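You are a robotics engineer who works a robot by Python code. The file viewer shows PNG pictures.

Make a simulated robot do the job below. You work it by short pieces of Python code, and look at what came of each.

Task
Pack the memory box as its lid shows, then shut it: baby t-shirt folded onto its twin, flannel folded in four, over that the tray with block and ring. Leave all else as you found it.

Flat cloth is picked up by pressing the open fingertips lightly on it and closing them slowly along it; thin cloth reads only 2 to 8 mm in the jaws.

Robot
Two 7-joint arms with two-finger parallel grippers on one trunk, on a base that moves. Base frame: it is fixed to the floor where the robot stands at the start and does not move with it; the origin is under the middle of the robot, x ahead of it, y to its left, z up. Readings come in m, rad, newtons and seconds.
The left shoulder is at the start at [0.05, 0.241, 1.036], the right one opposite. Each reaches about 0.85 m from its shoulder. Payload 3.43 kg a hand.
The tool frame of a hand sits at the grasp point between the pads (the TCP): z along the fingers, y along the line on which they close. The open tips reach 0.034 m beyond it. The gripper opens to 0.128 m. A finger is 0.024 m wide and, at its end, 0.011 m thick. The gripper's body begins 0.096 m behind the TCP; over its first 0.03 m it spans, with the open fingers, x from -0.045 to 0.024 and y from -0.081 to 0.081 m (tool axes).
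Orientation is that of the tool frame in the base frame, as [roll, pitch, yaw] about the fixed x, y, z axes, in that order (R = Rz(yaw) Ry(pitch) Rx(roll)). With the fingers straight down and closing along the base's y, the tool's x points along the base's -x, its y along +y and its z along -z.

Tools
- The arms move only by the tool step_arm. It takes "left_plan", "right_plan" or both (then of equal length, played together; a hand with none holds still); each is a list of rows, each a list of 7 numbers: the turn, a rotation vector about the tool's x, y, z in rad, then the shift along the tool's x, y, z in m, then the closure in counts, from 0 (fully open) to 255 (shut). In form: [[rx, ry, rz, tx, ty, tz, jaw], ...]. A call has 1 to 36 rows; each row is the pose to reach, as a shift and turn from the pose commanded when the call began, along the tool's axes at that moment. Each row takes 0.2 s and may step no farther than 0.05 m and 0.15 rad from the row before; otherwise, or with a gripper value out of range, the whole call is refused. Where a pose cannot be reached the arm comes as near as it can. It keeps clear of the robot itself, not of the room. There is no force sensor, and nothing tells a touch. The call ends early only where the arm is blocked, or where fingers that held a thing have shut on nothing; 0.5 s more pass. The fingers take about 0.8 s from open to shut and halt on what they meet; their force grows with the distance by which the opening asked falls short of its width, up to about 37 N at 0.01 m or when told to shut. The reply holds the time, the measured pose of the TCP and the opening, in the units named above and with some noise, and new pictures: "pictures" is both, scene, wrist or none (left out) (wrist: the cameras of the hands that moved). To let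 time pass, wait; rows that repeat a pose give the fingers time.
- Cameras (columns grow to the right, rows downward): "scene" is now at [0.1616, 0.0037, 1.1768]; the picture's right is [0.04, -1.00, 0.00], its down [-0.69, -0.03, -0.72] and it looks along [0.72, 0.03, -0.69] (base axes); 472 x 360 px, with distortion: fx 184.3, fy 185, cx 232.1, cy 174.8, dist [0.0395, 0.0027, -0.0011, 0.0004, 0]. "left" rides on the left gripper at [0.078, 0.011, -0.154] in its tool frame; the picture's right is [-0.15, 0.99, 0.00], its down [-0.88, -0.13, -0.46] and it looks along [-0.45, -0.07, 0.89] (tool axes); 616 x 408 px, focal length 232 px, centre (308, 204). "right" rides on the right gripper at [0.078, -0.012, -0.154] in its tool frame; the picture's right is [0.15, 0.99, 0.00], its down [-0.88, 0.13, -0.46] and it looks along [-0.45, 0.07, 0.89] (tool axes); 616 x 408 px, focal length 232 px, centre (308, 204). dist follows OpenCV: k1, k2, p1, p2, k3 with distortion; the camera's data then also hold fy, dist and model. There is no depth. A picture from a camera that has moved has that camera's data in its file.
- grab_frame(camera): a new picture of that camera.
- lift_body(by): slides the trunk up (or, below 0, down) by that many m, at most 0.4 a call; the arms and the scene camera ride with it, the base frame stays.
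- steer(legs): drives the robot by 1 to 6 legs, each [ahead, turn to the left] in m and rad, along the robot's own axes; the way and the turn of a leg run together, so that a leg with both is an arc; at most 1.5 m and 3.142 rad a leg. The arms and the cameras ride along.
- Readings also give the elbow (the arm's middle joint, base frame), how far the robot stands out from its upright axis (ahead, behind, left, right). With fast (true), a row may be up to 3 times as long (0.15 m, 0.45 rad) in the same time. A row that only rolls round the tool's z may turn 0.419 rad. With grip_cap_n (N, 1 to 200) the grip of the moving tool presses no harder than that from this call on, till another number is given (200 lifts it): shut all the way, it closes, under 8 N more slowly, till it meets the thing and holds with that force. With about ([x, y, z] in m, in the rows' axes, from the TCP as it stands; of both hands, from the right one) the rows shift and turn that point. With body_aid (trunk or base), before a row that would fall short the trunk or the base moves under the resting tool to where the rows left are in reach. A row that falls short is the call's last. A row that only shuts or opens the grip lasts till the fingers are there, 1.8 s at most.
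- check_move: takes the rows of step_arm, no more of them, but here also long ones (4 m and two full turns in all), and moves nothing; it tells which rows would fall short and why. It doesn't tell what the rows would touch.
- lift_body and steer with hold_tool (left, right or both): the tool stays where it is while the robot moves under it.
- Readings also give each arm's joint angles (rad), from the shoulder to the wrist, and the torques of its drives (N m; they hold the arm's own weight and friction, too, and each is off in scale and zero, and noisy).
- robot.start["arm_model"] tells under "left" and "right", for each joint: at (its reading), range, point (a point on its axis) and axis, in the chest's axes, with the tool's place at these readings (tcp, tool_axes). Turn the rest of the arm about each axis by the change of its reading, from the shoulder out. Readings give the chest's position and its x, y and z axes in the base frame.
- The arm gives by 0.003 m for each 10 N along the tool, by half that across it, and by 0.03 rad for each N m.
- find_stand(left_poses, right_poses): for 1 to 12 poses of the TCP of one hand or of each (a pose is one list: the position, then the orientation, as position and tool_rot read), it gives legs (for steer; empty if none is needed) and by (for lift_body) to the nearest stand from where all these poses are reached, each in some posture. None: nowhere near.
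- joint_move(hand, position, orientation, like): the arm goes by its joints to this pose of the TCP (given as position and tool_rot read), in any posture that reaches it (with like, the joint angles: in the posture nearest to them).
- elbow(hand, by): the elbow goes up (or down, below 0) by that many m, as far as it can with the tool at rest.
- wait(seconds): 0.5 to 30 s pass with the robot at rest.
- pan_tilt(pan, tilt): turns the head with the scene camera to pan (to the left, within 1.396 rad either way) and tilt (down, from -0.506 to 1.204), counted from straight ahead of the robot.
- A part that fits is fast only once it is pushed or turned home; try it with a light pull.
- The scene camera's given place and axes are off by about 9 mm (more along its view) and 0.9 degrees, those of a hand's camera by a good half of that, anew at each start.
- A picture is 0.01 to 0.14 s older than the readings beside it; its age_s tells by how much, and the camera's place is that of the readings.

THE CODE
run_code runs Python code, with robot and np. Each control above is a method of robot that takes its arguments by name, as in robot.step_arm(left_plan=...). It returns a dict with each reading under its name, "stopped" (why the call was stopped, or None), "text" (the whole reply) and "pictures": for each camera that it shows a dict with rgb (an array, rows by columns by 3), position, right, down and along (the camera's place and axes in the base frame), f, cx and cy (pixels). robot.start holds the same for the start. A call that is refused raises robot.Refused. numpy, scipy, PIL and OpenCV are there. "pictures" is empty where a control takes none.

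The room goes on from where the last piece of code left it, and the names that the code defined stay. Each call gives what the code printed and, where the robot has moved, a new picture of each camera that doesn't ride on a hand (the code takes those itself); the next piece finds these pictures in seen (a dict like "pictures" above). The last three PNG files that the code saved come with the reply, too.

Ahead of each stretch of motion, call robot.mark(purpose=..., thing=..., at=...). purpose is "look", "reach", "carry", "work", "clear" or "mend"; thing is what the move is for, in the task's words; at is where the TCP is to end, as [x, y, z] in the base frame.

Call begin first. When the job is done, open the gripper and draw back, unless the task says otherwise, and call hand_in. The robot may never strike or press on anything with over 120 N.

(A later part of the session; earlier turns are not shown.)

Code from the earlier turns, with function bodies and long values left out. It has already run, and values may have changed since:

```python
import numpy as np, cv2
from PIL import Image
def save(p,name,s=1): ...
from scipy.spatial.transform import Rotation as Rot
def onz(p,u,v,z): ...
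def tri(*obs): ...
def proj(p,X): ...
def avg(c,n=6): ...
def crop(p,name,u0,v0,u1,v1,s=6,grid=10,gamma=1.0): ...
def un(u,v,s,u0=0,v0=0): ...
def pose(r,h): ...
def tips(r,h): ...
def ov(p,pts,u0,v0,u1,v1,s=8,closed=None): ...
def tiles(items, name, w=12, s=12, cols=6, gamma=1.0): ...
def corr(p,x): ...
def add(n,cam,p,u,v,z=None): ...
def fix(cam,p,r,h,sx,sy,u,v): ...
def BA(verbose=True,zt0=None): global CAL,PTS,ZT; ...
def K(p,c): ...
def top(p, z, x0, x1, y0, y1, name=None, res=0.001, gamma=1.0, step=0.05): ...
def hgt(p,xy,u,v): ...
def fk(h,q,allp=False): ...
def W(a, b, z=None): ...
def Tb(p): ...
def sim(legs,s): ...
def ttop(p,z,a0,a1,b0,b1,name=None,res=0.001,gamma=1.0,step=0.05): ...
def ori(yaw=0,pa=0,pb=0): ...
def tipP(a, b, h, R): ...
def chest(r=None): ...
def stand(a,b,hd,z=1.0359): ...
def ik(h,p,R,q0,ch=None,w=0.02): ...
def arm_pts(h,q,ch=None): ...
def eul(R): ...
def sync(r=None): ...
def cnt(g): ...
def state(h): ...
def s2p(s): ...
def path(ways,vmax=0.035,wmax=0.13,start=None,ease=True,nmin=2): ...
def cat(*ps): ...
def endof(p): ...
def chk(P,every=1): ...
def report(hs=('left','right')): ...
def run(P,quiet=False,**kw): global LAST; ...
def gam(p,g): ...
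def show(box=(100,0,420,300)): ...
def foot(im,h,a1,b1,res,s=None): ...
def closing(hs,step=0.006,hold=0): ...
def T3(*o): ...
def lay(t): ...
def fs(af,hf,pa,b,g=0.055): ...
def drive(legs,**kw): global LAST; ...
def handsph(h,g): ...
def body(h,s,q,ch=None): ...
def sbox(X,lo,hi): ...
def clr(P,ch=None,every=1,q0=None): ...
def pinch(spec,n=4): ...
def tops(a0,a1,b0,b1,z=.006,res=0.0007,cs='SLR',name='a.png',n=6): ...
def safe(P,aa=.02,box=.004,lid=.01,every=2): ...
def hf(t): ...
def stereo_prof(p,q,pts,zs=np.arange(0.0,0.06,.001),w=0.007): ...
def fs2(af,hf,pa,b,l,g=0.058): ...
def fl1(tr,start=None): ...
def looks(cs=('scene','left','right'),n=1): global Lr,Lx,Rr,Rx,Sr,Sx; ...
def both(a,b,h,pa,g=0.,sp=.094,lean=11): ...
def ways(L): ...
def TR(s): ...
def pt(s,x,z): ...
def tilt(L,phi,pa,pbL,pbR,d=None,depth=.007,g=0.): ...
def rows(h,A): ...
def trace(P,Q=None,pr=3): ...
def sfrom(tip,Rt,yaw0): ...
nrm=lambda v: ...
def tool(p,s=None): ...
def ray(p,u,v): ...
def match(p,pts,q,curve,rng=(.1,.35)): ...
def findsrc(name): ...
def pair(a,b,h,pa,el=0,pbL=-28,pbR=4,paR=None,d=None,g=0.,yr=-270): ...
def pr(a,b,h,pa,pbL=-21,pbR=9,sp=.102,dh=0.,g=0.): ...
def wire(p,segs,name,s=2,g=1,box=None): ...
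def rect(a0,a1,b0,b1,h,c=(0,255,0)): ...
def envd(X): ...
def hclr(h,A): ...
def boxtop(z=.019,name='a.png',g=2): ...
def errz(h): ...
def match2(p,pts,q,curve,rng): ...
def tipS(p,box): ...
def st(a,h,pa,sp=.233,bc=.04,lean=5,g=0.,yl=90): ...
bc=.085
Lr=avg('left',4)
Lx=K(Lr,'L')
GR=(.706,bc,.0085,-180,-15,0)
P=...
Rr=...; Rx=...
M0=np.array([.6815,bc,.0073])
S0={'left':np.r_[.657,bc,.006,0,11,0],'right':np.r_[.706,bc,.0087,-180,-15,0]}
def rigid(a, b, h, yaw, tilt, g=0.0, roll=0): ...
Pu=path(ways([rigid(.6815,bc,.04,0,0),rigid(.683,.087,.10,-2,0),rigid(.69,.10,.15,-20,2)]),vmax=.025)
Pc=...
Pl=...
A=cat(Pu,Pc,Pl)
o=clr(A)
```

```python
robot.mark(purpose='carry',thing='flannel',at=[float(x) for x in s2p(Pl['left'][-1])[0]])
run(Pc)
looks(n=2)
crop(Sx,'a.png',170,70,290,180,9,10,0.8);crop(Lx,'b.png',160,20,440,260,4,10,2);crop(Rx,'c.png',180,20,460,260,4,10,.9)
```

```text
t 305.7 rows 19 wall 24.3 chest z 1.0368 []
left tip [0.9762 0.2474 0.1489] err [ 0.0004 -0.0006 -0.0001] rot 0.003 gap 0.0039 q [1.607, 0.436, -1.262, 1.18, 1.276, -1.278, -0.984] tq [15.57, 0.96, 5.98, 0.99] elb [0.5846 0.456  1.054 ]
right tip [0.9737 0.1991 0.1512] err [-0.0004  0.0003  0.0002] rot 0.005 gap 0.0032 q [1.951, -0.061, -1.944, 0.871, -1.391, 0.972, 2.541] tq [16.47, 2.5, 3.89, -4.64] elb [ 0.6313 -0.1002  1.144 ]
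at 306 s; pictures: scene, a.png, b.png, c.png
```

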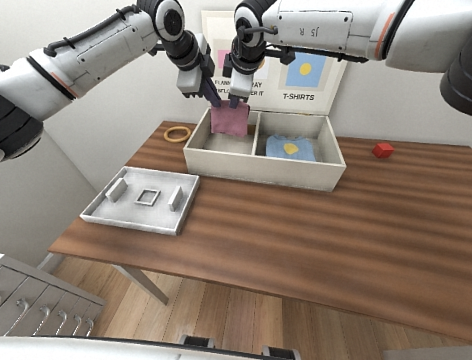

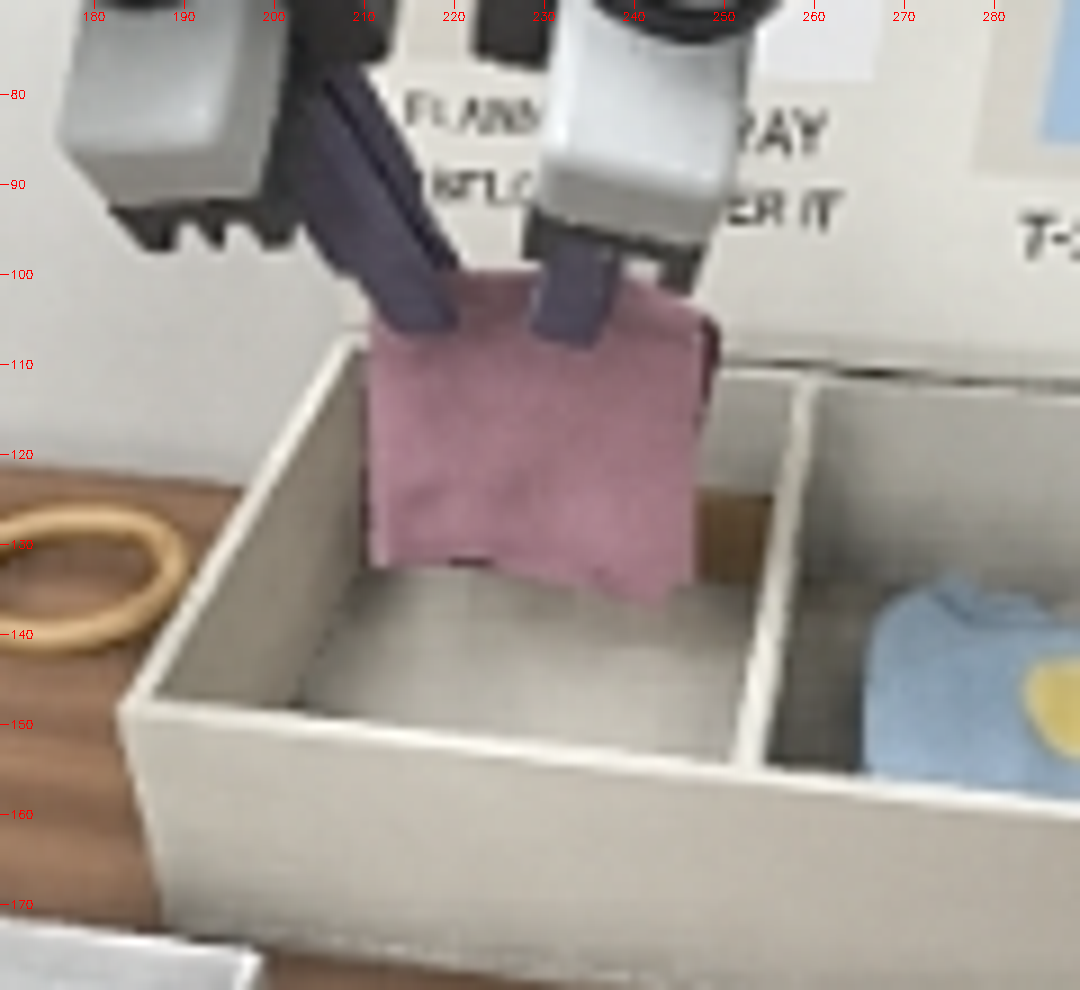

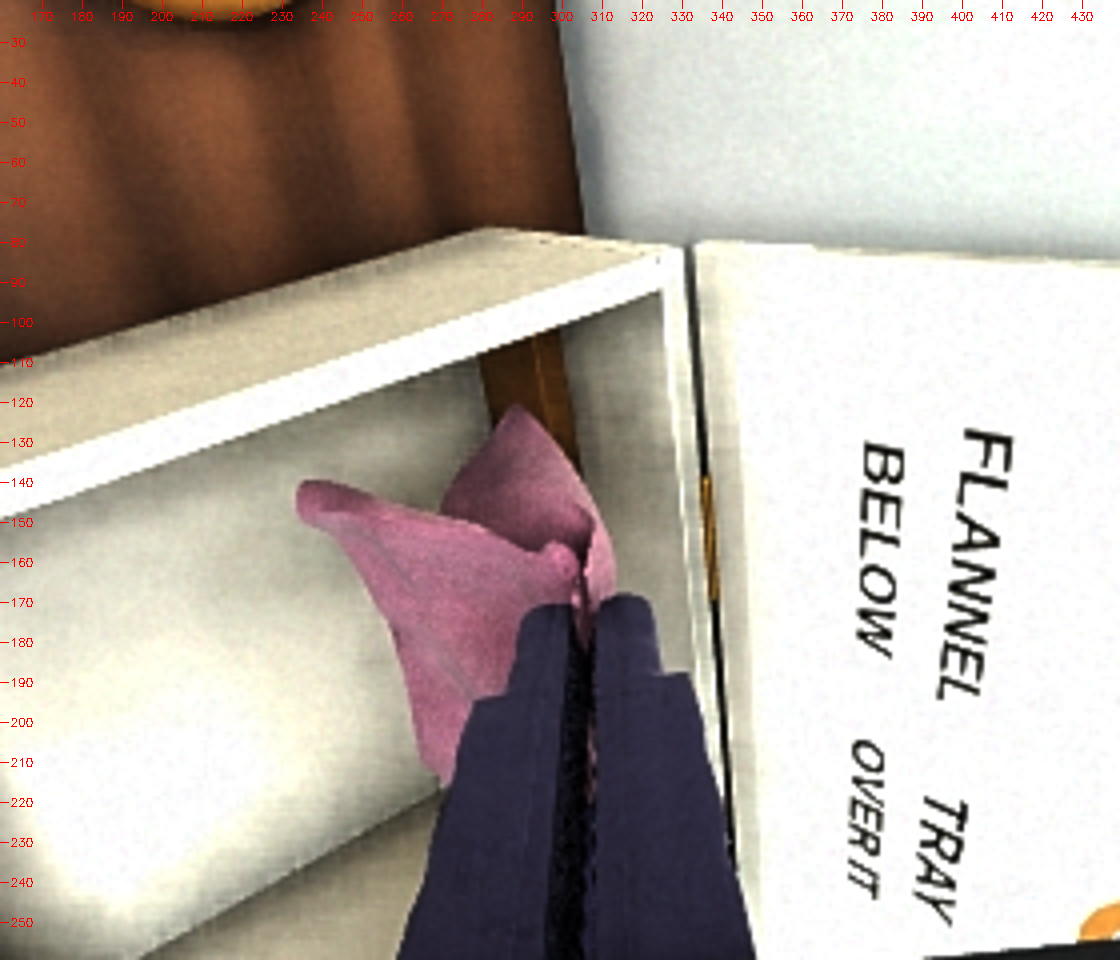

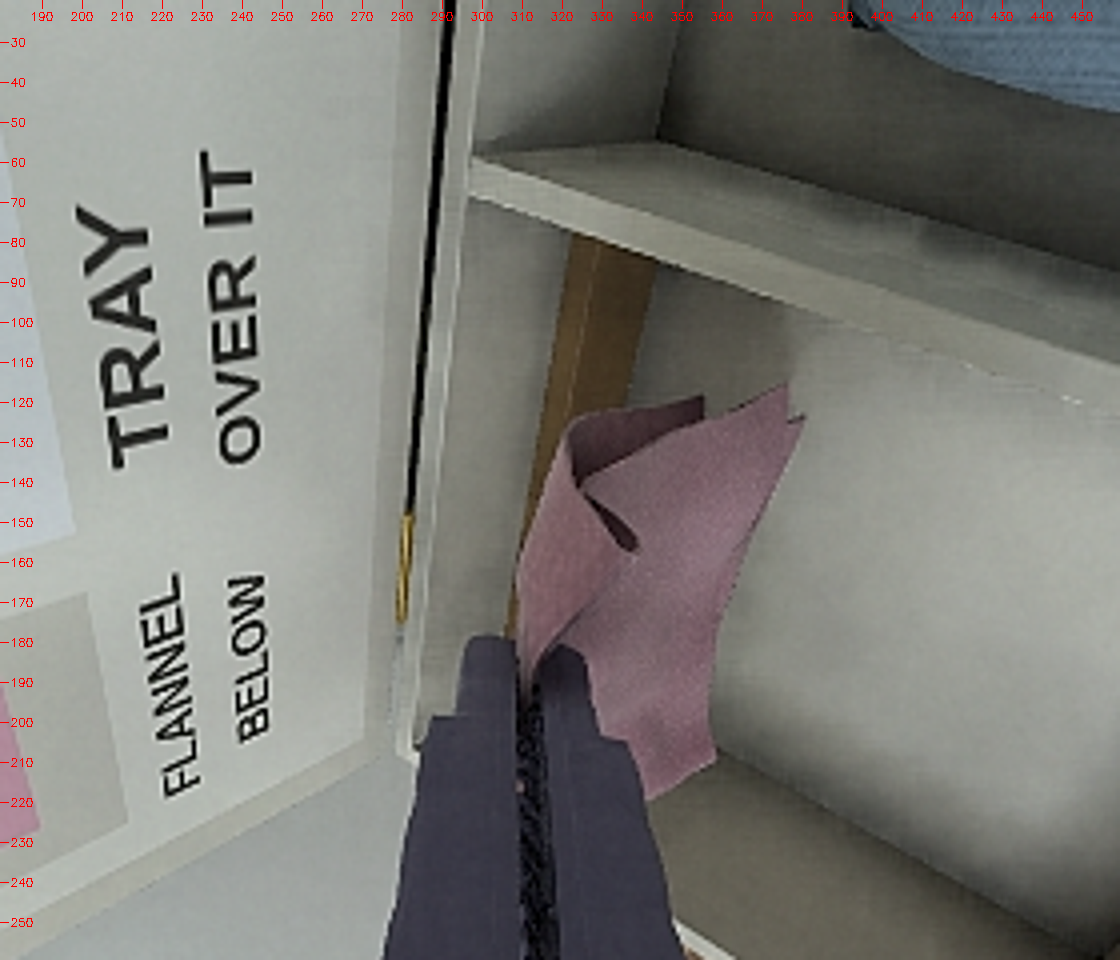

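```python
Sr21,Lr21,Rr21=Sr,Lr,Rr
print(T3((Sx,211,132.5),(Lx,235,143),(Rx,358.5,209)))
print(T3((Sx,246.5,134),(Rx,376.5,115)))
print(T3((Sx,243,137),(Rx,381,124)))
for h in(.05,.06,.07,.08): print(h,Tb(onz(Lx,289,121,ZT+h)),Tb(onz(Rx,355.5,118.5,ZT+h)))
```

```text
(array([0.9515, 0.2687, 0.0555]), array([0.0012, 0.0032, 0.0023]))
(array([0.9682, 0.1493, 0.0519]), array([0.0014, 0.0014]))
(array([0.9636, 0.1601, 0.0414]), array([0.0011, 0.0011]))
0.05 [1.0259 0.2668 0.8284] [0.9908 0.1627 0.8284]
0.06 [1.0203 0.2705 0.8384] [0.9867 0.159  0.8384]
0.07 [1.0148 0.2741 0.8484] [0.9825 0.1553 0.8484]
0.08 [1.0092 0.2778 0.8584] [0.9784 0.1516 0.8584]
at 306 s; pictures: none, as the robot has not moved
```

```python
bm=.2225
Pl1=path(ways([rigid(.979,bm,.133,-90,36),rigid(.987,bm,.123,-90,37),rigid(.999,bm,.117,-90,38),rigid(.997,bm,.106,-90,38),rigid(.974,bm,.096,-90,37),rigid(.952,bm,.078,-90,35)]),vmax=.012)
if safe(Pl1,aa=.015):
    run(Pl1)
    looks(n=1)
    crop(Sx,'a.png',170,80,290,180,9,10,0.8);crop(Lx,'b.png',160,60,440,300,4,10,2);crop(Rx,'c.png',180,40,460,280,4,10,.8)
```

```text
min arm-arm 0.020@0 box 0.028@10 lid 0.045@4 wall 0.092@4 ikerr 0.0002@0
every row is in reach
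t 309.0 rows 11 wall 11.8 chest z 1.037 []
left tip [0.9529 0.2469 0.0775] err [ 0.0001 -0.0002  0.0005] rot 0.004 gap 0.0039 q [1.487, 0.534, -1.321, 1.381, 1.19, -1.18, -0.857] tq [15.05, 0.83, 6.55, -0.05] elb [0.5697 0.4826 1.019 ]
right tip [0.9507 0.1984 0.0789] err [-0.0004  0.0004 -0.0001] rot 0.005 gap 0.0032 q [1.925, -0.014, -2.07, 1.1, -1.497, 0.817, 2.765] tq [16.11, 1.3, 4.37, -4.95] elb [ 0.6379 -0.1145  1.135 ]
at 309 s; pictures: scene, a.png, b.png, c.png
```

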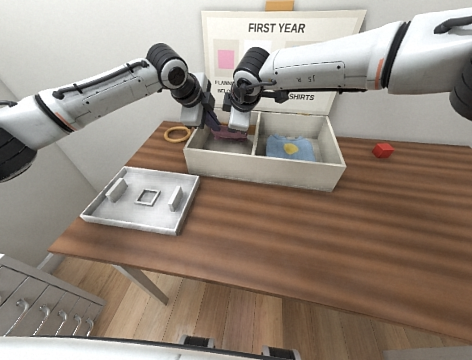

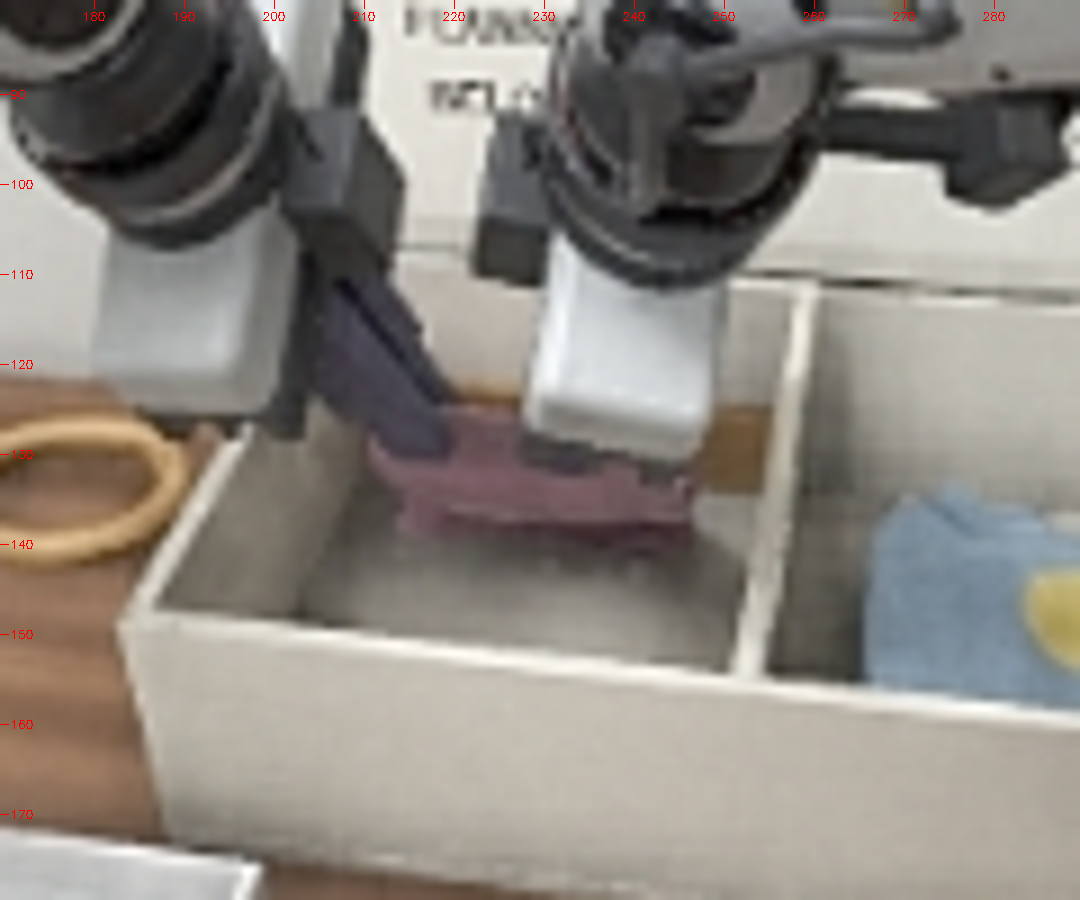

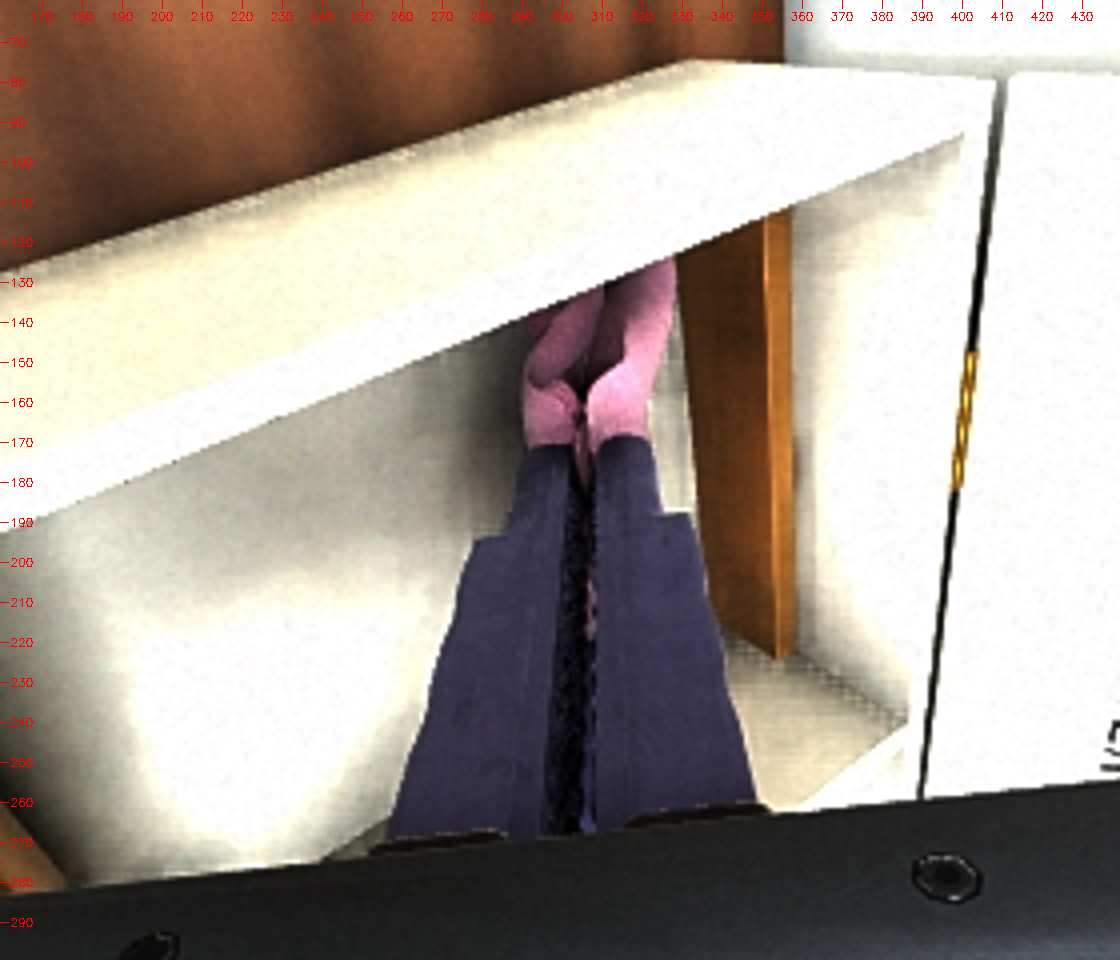

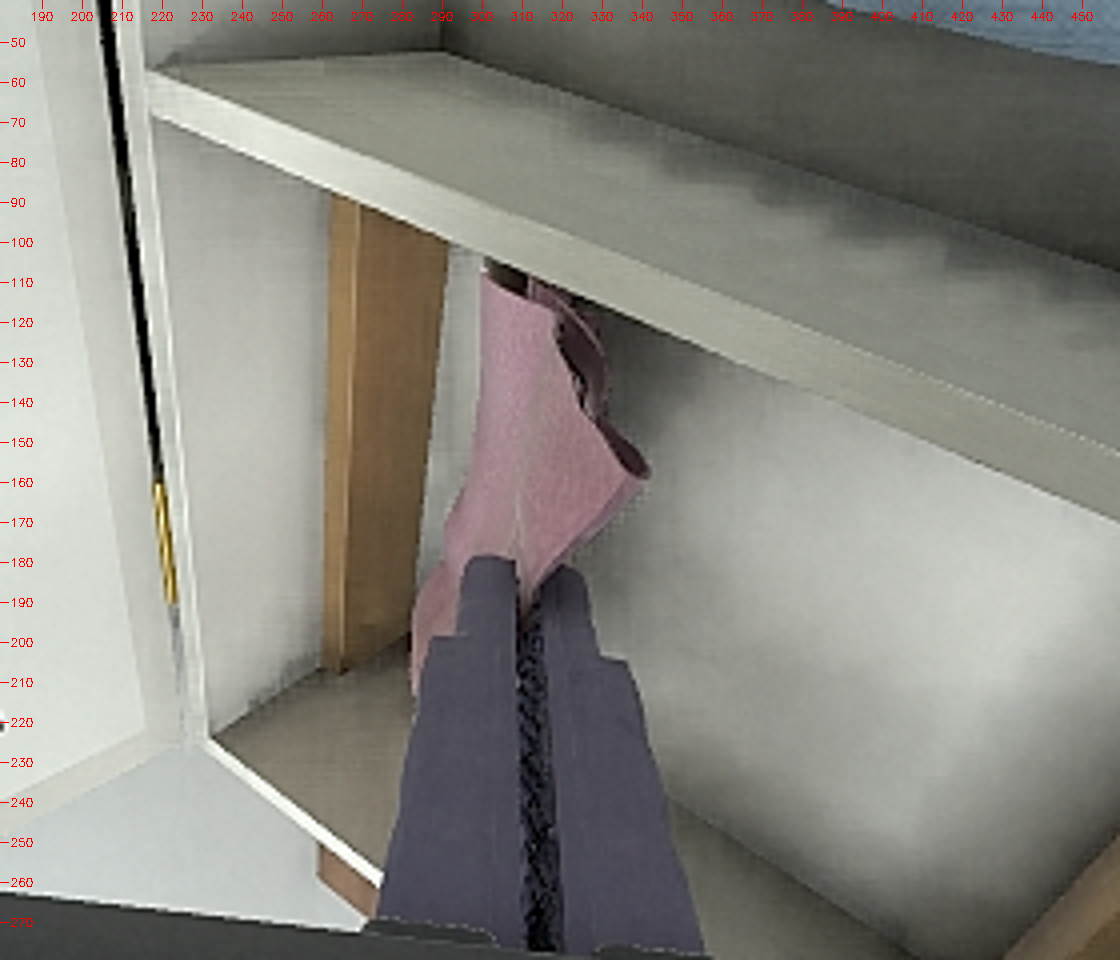

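```python
Sr22,Lr22,Rr22=Sr,Lr,Rr
looks(n=6)
crop(Sx,'a.png',200,115,260,150,18,5,0.6);crop(Lx,'b.png',270,110,345,185,13,5,1.0);crop(Rx,'c.png',275,95,355,190,11,5,.6)
for a in(.95,.97,.99,1.01):
    print(a,[np.round(proj(p,W(a,b,ZT+.011)[None])[0],1) for p,b in((Sx,.27),(Sx,.15),(Lx,.25),(Rx,.17))])
```

```text
0.95 [array([211.8, 143.2]), array([244.7, 146.7]), array([266.5, 159. ]), array([353.4, 139.4])]
0.97 [array([213.1, 140. ]), array([245.4, 143.4]), array([282.7, 151.9]), array([336.8, 132. ])]
0.99 [array([214.5, 137. ]), array([246.1, 140.2]), array([297.9, 145.3]), array([321.3, 125. ])]
1.01 [array([215.7, 134. ]), array([246.8, 137.1]), array([312.2, 139.1]), array([306.6, 118.4])]
at 309 s; pictures: a.png, b.png, c.png
```

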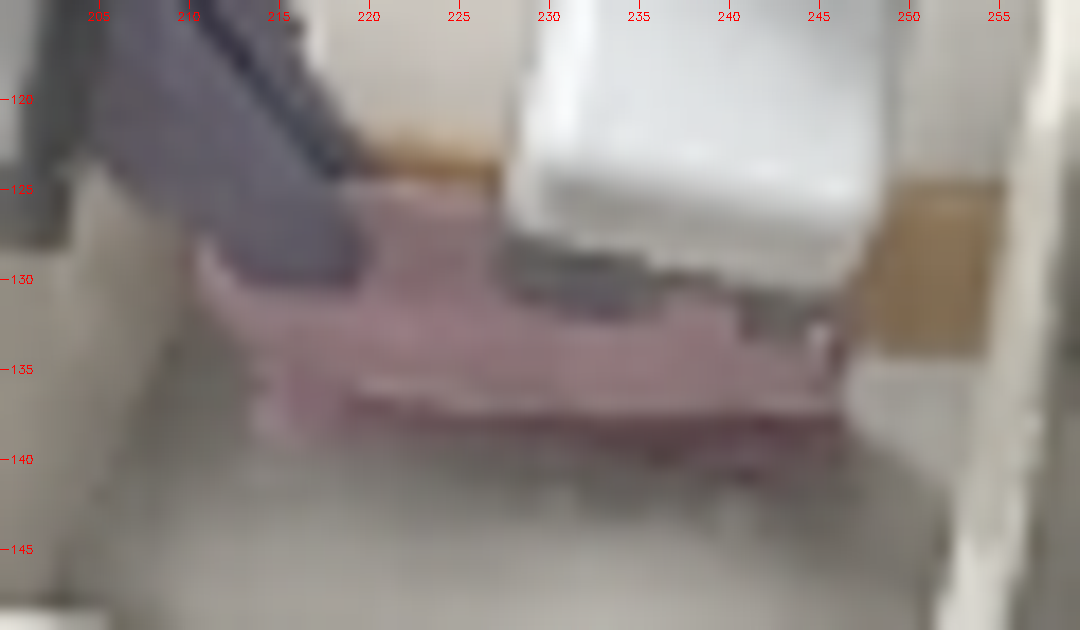

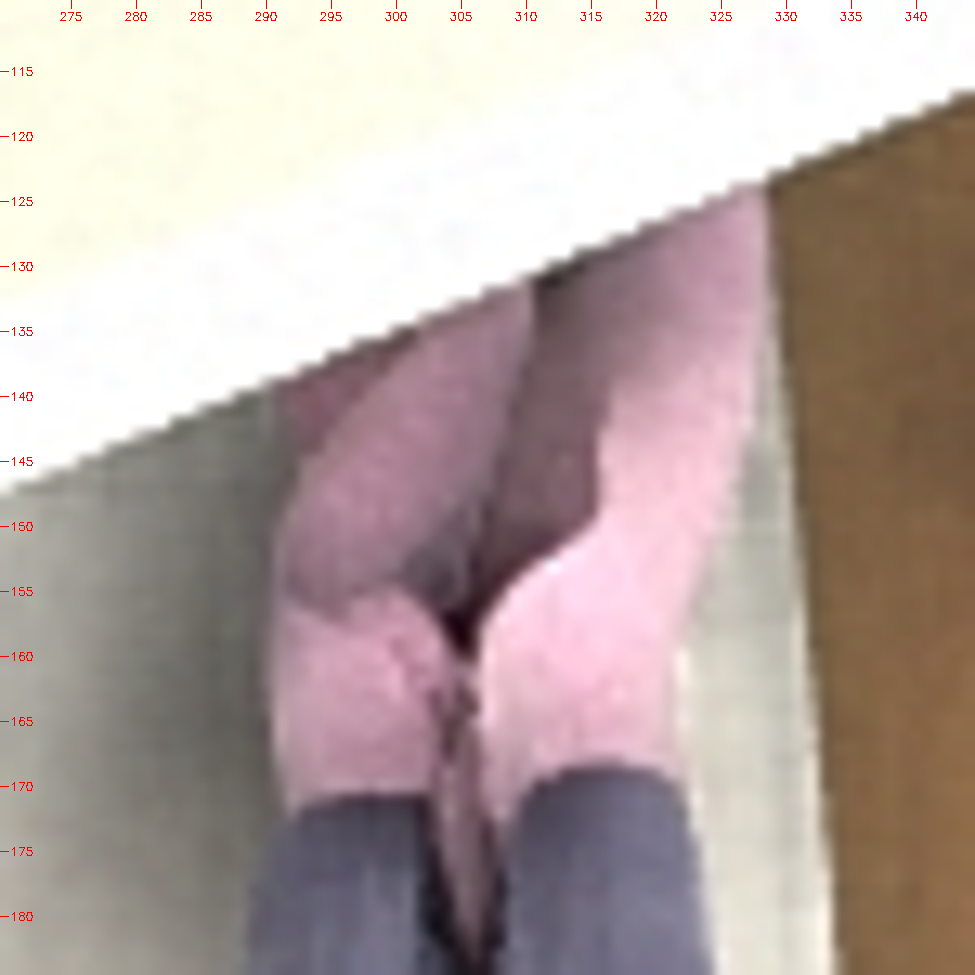

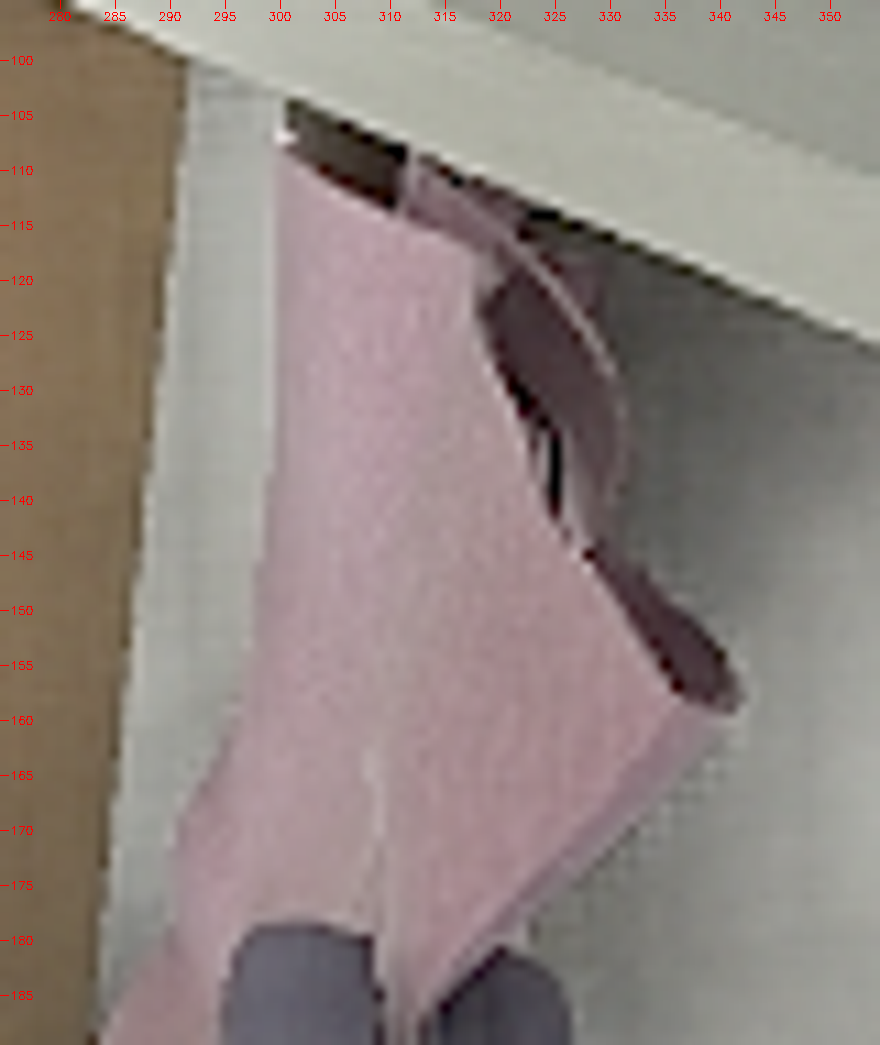

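```python
Pl2=path(ways([rigid(.925,bm,.077,-90,33),rigid(.903,bm,.069,-90,30),rigid(.891,bm,.052,-90,27)]),vmax=.014)
Pl3=path(ways([rigid(.884,bm,.022,-90,23)]),vmax=.014,start=endof(Pl2))
print(clr(cat(Pl2,Pl3))[:,2])
if safe(Pl2,aa=.015):
    run(Pl2)
    looks(n=1)
    crop(Sx,'a.png',170,80,290,180,9,10,0.8);crop(Lx,'b.png',220,80,420,260,5,10,2);crop(Rx,'c.png',220,60,420,260,5,10,.8)
```

```text
min arm-arm 0.020@0 box 0.018@10 lid 0.095@0 wall 0.144@0 ikerr 0.0002@3
[0.0282 0.0282 0.0281 0.0275 0.0261 0.0247 0.0234 0.0226 0.0206 0.0186 0.018 ]
min arm-arm 0.020@0 box 0.023@6 lid 0.095@0 wall 0.144@0 ikerr 0.0002@0
every row is in reach
t 311.0 rows 7 wall 8.4 chest z 1.037 []
left tip [0.8917 0.2472 0.0512] err [0.0001 0.0003 0.0003] rot 0.002 gap 0.0039 q [1.456, 0.609, -1.312, 1.538, 1.264, -1.295, -0.784] tq [13.78, 0.87, 6.41, 0.59] elb [0.5555 0.5022 1.011 ]
right tip [0.8898 0.1986 0.0535] err [-0.0005  0.0005  0.0003] rot 0.004 gap 0.0032 q [1.944, 0.031, -2.047, 1.267, -1.45, 0.867, 2.848] tq [16.51, 1.78, 4.25, -4.05] elb [ 0.6375 -0.1297  1.142 ]
at 311 s; pictures: scene, a.png, b.png, c.png
```

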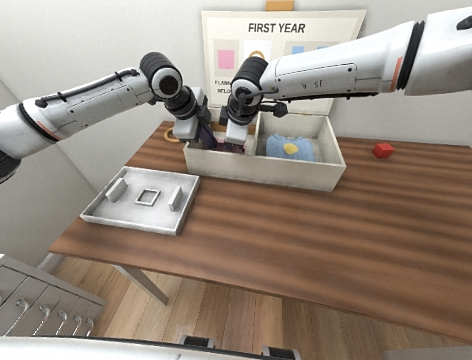

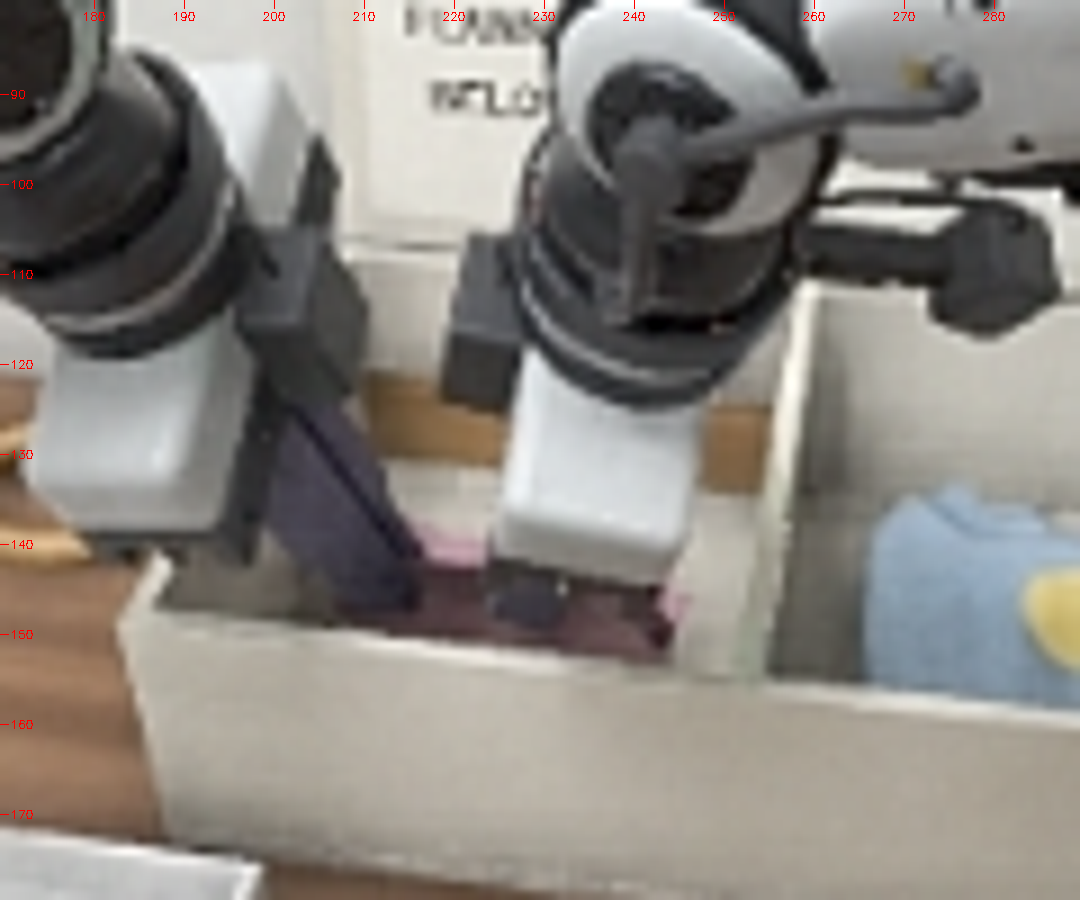

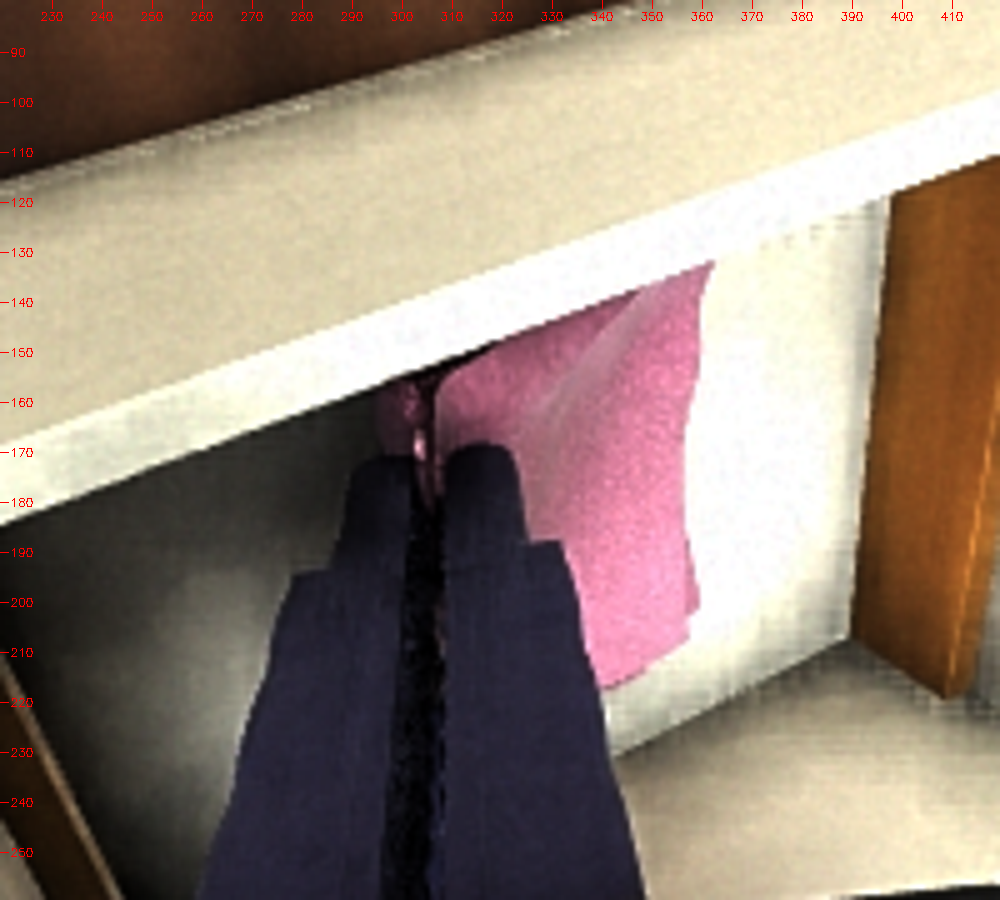

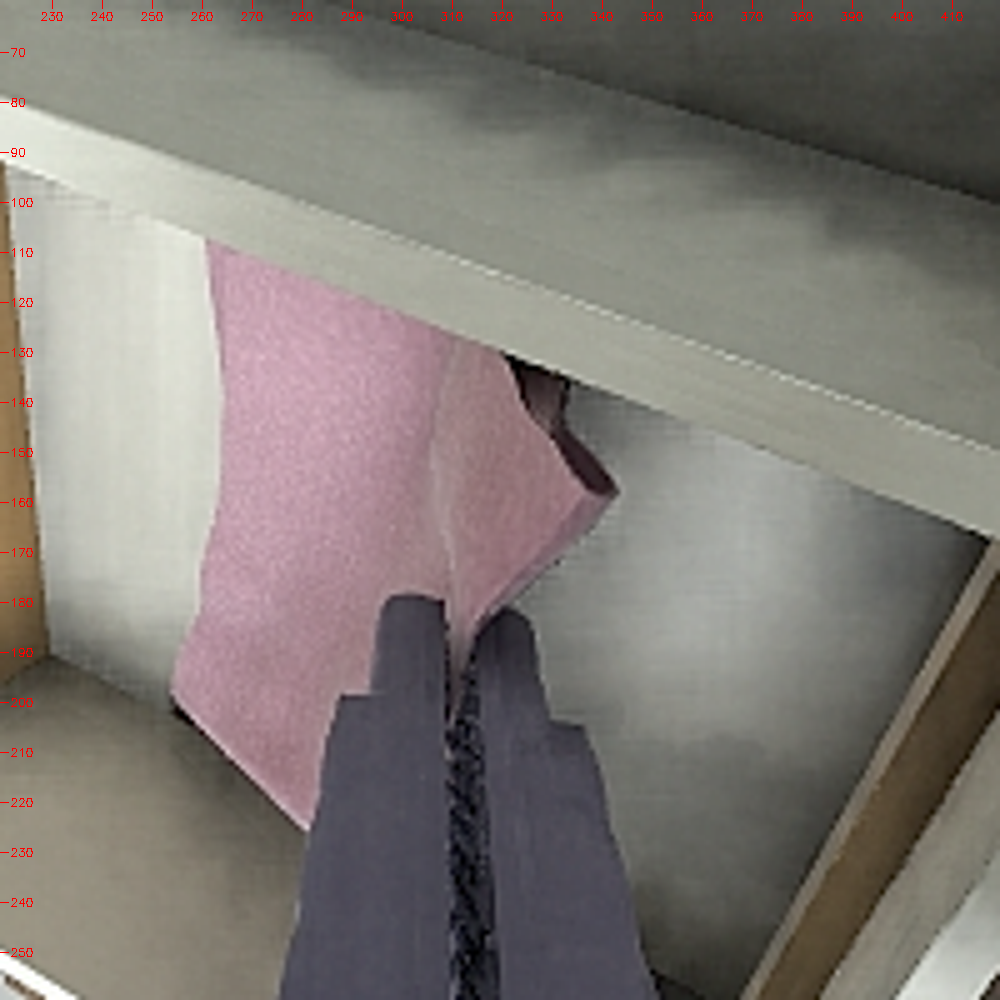

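```python
Pa=path(ways([rigid(.886,bm,.035,-90,25),rigid(.883,bm,.022,-90,23)]),vmax=.014)
Pb=path(ways([rigid(.881,bm,.024,-90,22,.016),rigid(.871,bm,.031,-90,19,.018),rigid(.858,bm,.042,-90,15,.018),rigid(.85,bm,.06,-90,13,.018),rigid(.85,bm,.10,-90,12,.018)]),vmax=.014,start={h:np.r_[Pa[h][-1][:6],.016] for h in Pa})
Pb=cat({h:np.r_[Pa[h][-1][:6],.016][None] for h in Pa},Pb)
A=cat(Pa,Pb);print(clr(A)[:,2]);trace(A)
if safe(A,aa=.015,every=1):
    run(Pa)
    robot.mark(purpose='clear',thing='flannel',at=[float(x) for x in s2p(Pb['left'][-1])[0]])
    run(Pb)
    looks(n=1)
    crop(Sx,'a.png',170,80,290,180,9,10,0.8);crop(Lx,'b.png',220,60,420,260,5,10,2);crop(Rx,'c.png',220,40,420,260,5,10,.8)
```

```text
min arm-arm 0.020@0 box 0.008@9 lid 0.153@5 wall 0.193@5 ikerr 0.0002@12
[0.0226 0.0205 0.0186 0.018  0.016  0.0166 0.0136 0.0107 0.0081 0.0079 0.0109 0.0148 0.0211 0.0224]
0 {'left': ([1.45, 0.61, -1.32, 1.54, 1.26, -1.29, -0.78], np.float64(0.0)), 'right': ([1.94, 0.03, -2.05, 1.27, -1.45, 0.87, 2.85], np.float64(0.0))}
3 {'left': ([1.42, 0.59, -1.33, 1.5, 1.29, -1.3, -0.8], np.float64(0.0001)), 'right': ([1.88, 0.03, -2.04, 1.23, -1.41, 0.87, 2.81], np.float64(0.0001))}
6 {'left': ([1.45, 0.58, -1.32, 1.47, 1.36, -1.37, -0.82], np.float64(0.0)), 'right': ([1.88, 0.03, -2.0, 1.2, -1.33, 0.94, 2.74], np.float64(0.0))}
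9 {'left': ([1.51, 0.55, -1.29, 1.42, 1.47, -1.51, -0.82], np.float64(0.0)), 'right': ([1.9, 0.04, -1.92, 1.15, -1.21, 1.08, 2.67], np.float64(0.0))}
12 {'left': ([1.58, 0.52, -1.27, 1.37, 1.51, -1.59, -0.84], np.float64(0.0002)), 'right': ([1.94, 0.03, -1.88, 1.09, -1.16, 1.16, 2.63], np.float64(0.0))}
min arm-arm 0.020@0 box 0.008@9 lid 0.153@5 wall 0.193@5 ikerr 0.0002@12
every row is in reach
t 312.4 rows 4 wall 6.1 chest z 1.037 []
left tip [0.8839 0.2467 0.0216] err [ 0.0003 -0.0002  0.0008] rot 0.004 gap 0.0039 q [1.417, 0.592, -1.323, 1.497, 1.285, -1.3, -0.801] tq [13.85, 1.18, 6.28, 0.96] elb [0.5581 0.4974 1.001 ]
right tip [0.8824 0.1983 0.0239] err [-0.0001  0.0003  0.0006] rot 0.003 gap 0.0032 q [1.88, 0.024, -2.042, 1.229, -1.417, 0.876, 2.81] tq [15.29, 1.58, 4.25, -3.62] elb [ 0.6431 -0.126   1.123 ]
t 320.0 rows 10 wall 17.3 chest z 1.0375 []
left tip [0.85   0.2465 0.0993] err [-0.0004 -0.0005  0.0005] rot 0.005 gap 0.0191 q [1.583, 0.522, -1.265, 1.37, 1.511, -1.593, -0.831] tq [14.03, 0.32, 6.06, 0.66] elb [0.572  0.4798 1.047 ]
right tip [0.8491 0.1978 0.1014] err [-0.0008 -0.0001  0.    ] rot 0.006 gap 0.0163 q [1.95, 0.028, -1.874, 1.096, -1.168, 1.173, 2.634] tq [15.56, 1.82, 4.83, -3.79] elb [ 0.6352 -0.1269  1.147 ]
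at 320 s; pictures: scene, a.png, b.png, c.png
```

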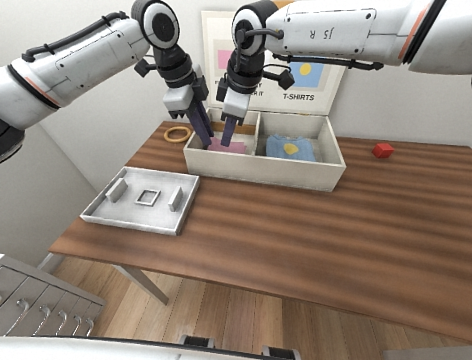

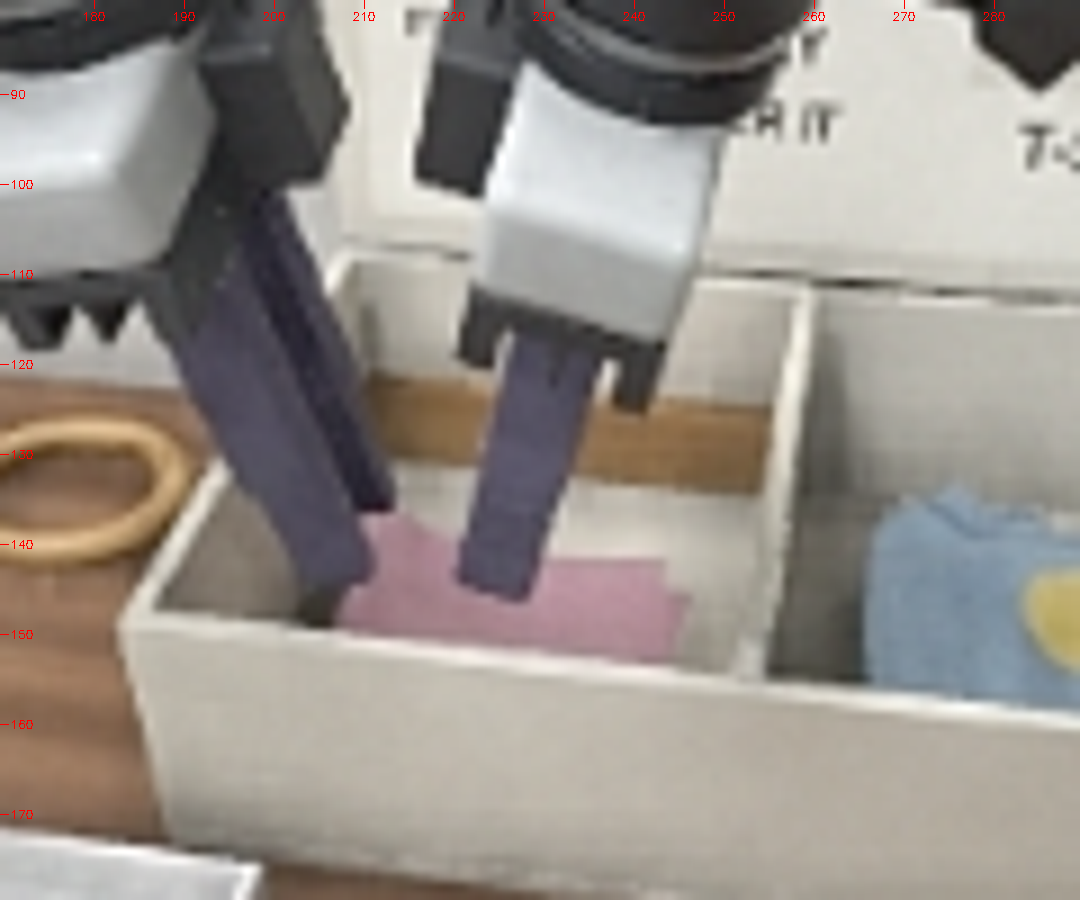

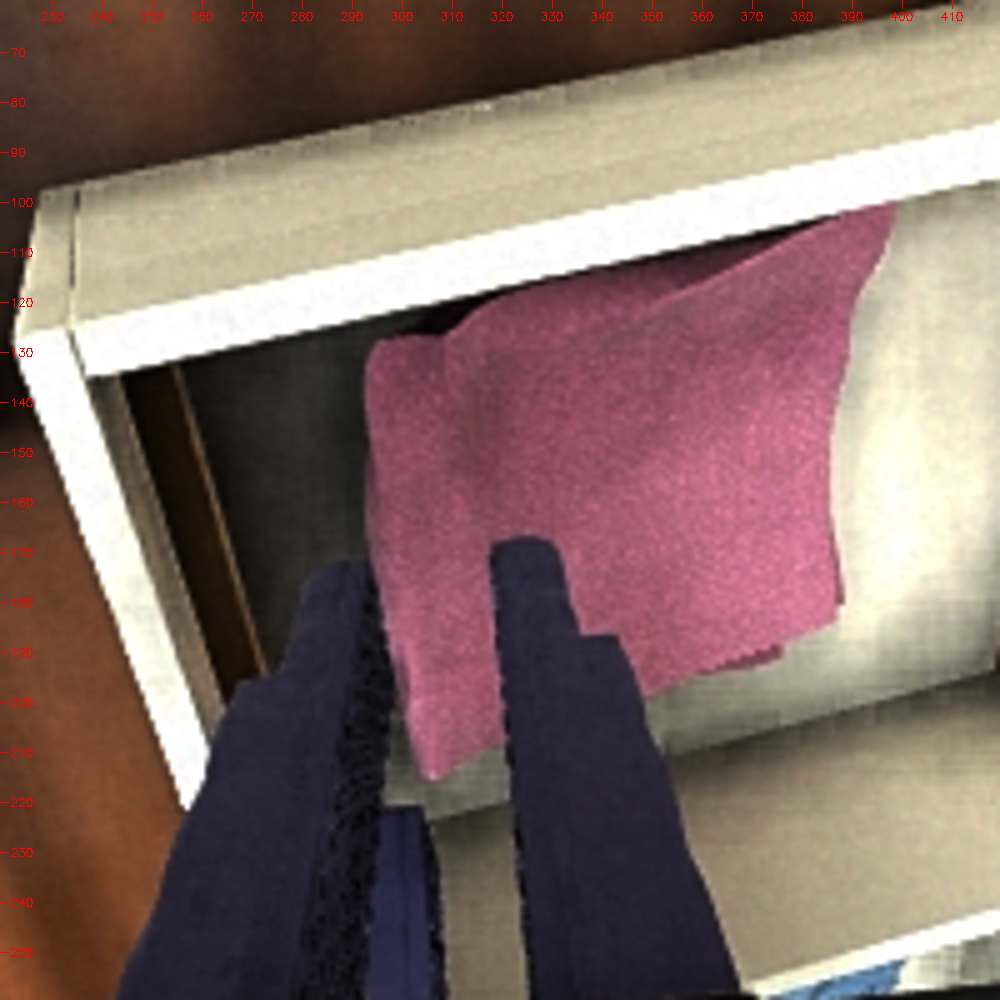

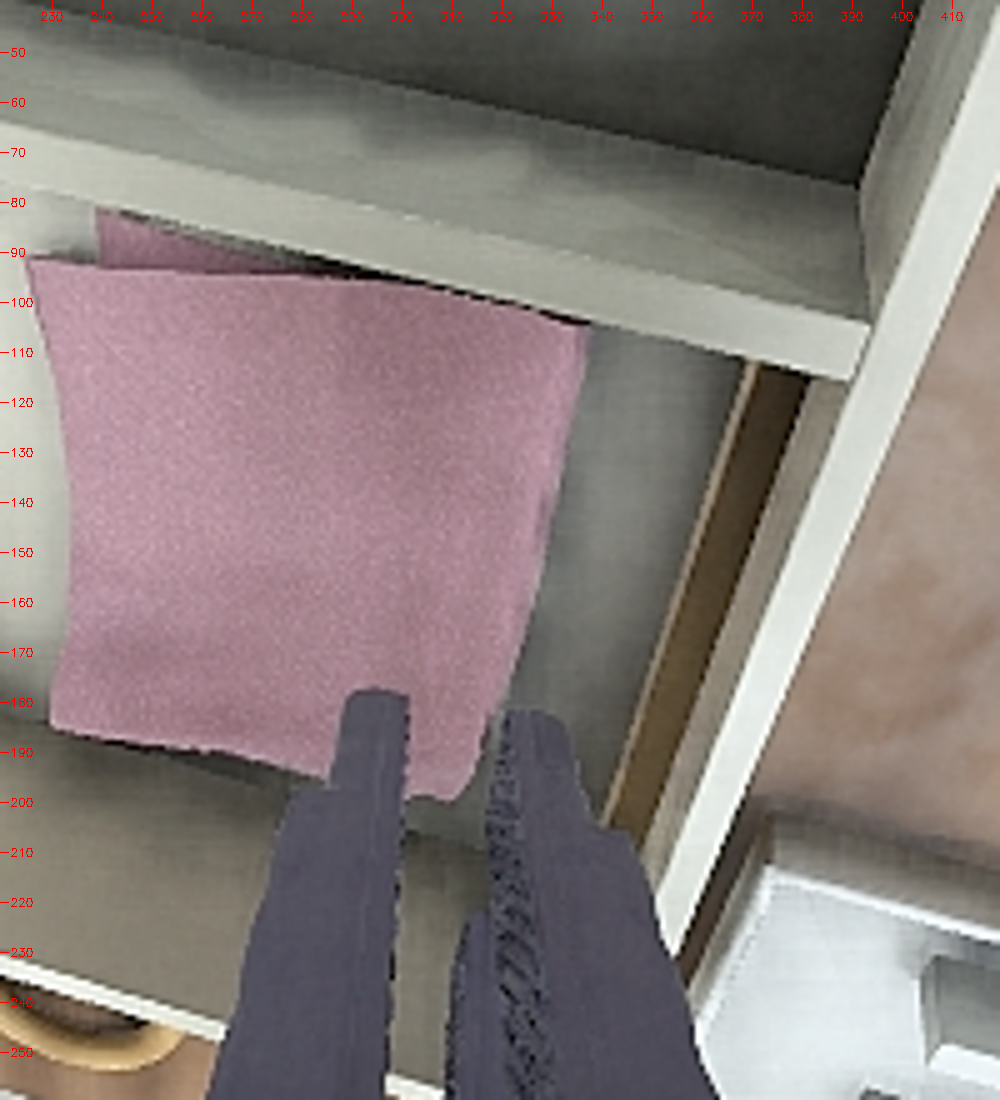

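```python
looks(n=4);Sr23,Lr23,Rr23=Sr,Lr,Rr
print('back right top',T3((Sx,243.5,142),(Lx,387,183.5),(Rx,225.5,91)))
print('back right bottom',T3((Sx,246,146),(Lx,375.5,191),(Rx,239,80.5)))
print('front right',T3((Lx,306.5,215.5),(Rx,338,104.5)))
print('front left',T3((Lx,295,127.5),(Rx,311,199.5)))
print('back left',T3((Lx,398,99.5),(Rx,230,184),(Sx,213.7,136.8)))
I=[ttop(p,ZT+.018,.80,1.05,.10,.31,None,.0004,g,0.02) for p,g in((Lx,2),(Rx,.8))]
Image.fromarray(np.hstack(I)).save('a.png')
print(findsrc('match2'),findsrc('match'))
```

```text
back right top (array([0.9747, 0.1593, 0.0148]), array([0.0021, 0.0015, 0.002 ]))
back right bottom (array([0.9605, 0.1472, 0.0092]), array([0.0017, 0.0017, 0.0014]))
front right (array([0.8501, 0.1453, 0.0217]), array([0.0035, 0.0035]))
front left (array([0.8559, 0.2703, 0.0268]), array([0.0024, 0.0024]))
back left (array([0.9704, 0.2739, 0.029 ]), array([0.0031, 0.0058, 0.0078]))
[(118, "def match2(p,pts,q,curve,rng):\n    c=np.array(curve,float);c=np.vstack([np.linspace(c[i],c[i+1],30) for i in range(len(c)-1)])\n    for u,v in pts:\n        o,d=ray(p,u,v);t=np.linspace(*rng,400);X=o+t[:,None]*d;uv=proj(q,X)\n        e=np.linalg.norm(uv[:,None]-c[None],axis=2).min(1);out=[]\n        for k in range(1,len(e)-1):\n            if e[k]<2.5 and e[k]<=e[max(0,k-15):k+15].min():\n                x=Tb(X[k]);x[2]-=ZT;out.append('%s %s dF%.3f'%(uv[k].round(0),x.round(3),np.linalg.norm(x-Fp)))\n        print((u,v),out)")] [(87, "def match(p,pts,q,curve,rng=(.1,.35)):\n    c=np.array(curve,float);c=np.vstack([np.linspace(c[i],c[i+1],30) for i in range(len(c)-1)])\n    for u,v in pts:\n        o,d=ray(p,u,v);t=np.linspace(*rng,500);X=o+t[:,None]*d;uv=proj(q,X)\n        e=np.linalg.norm(uv[:,None]-c[None],axis=2);k=e.min(1).argmin();x=Tb(X[k]);x[2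]-=ZT\n        print((u,v),'->',uv[k].round(1),'err',e.min().round(1),x,'tool',tool(x))")]
at 320 s; pictures: a.png
```

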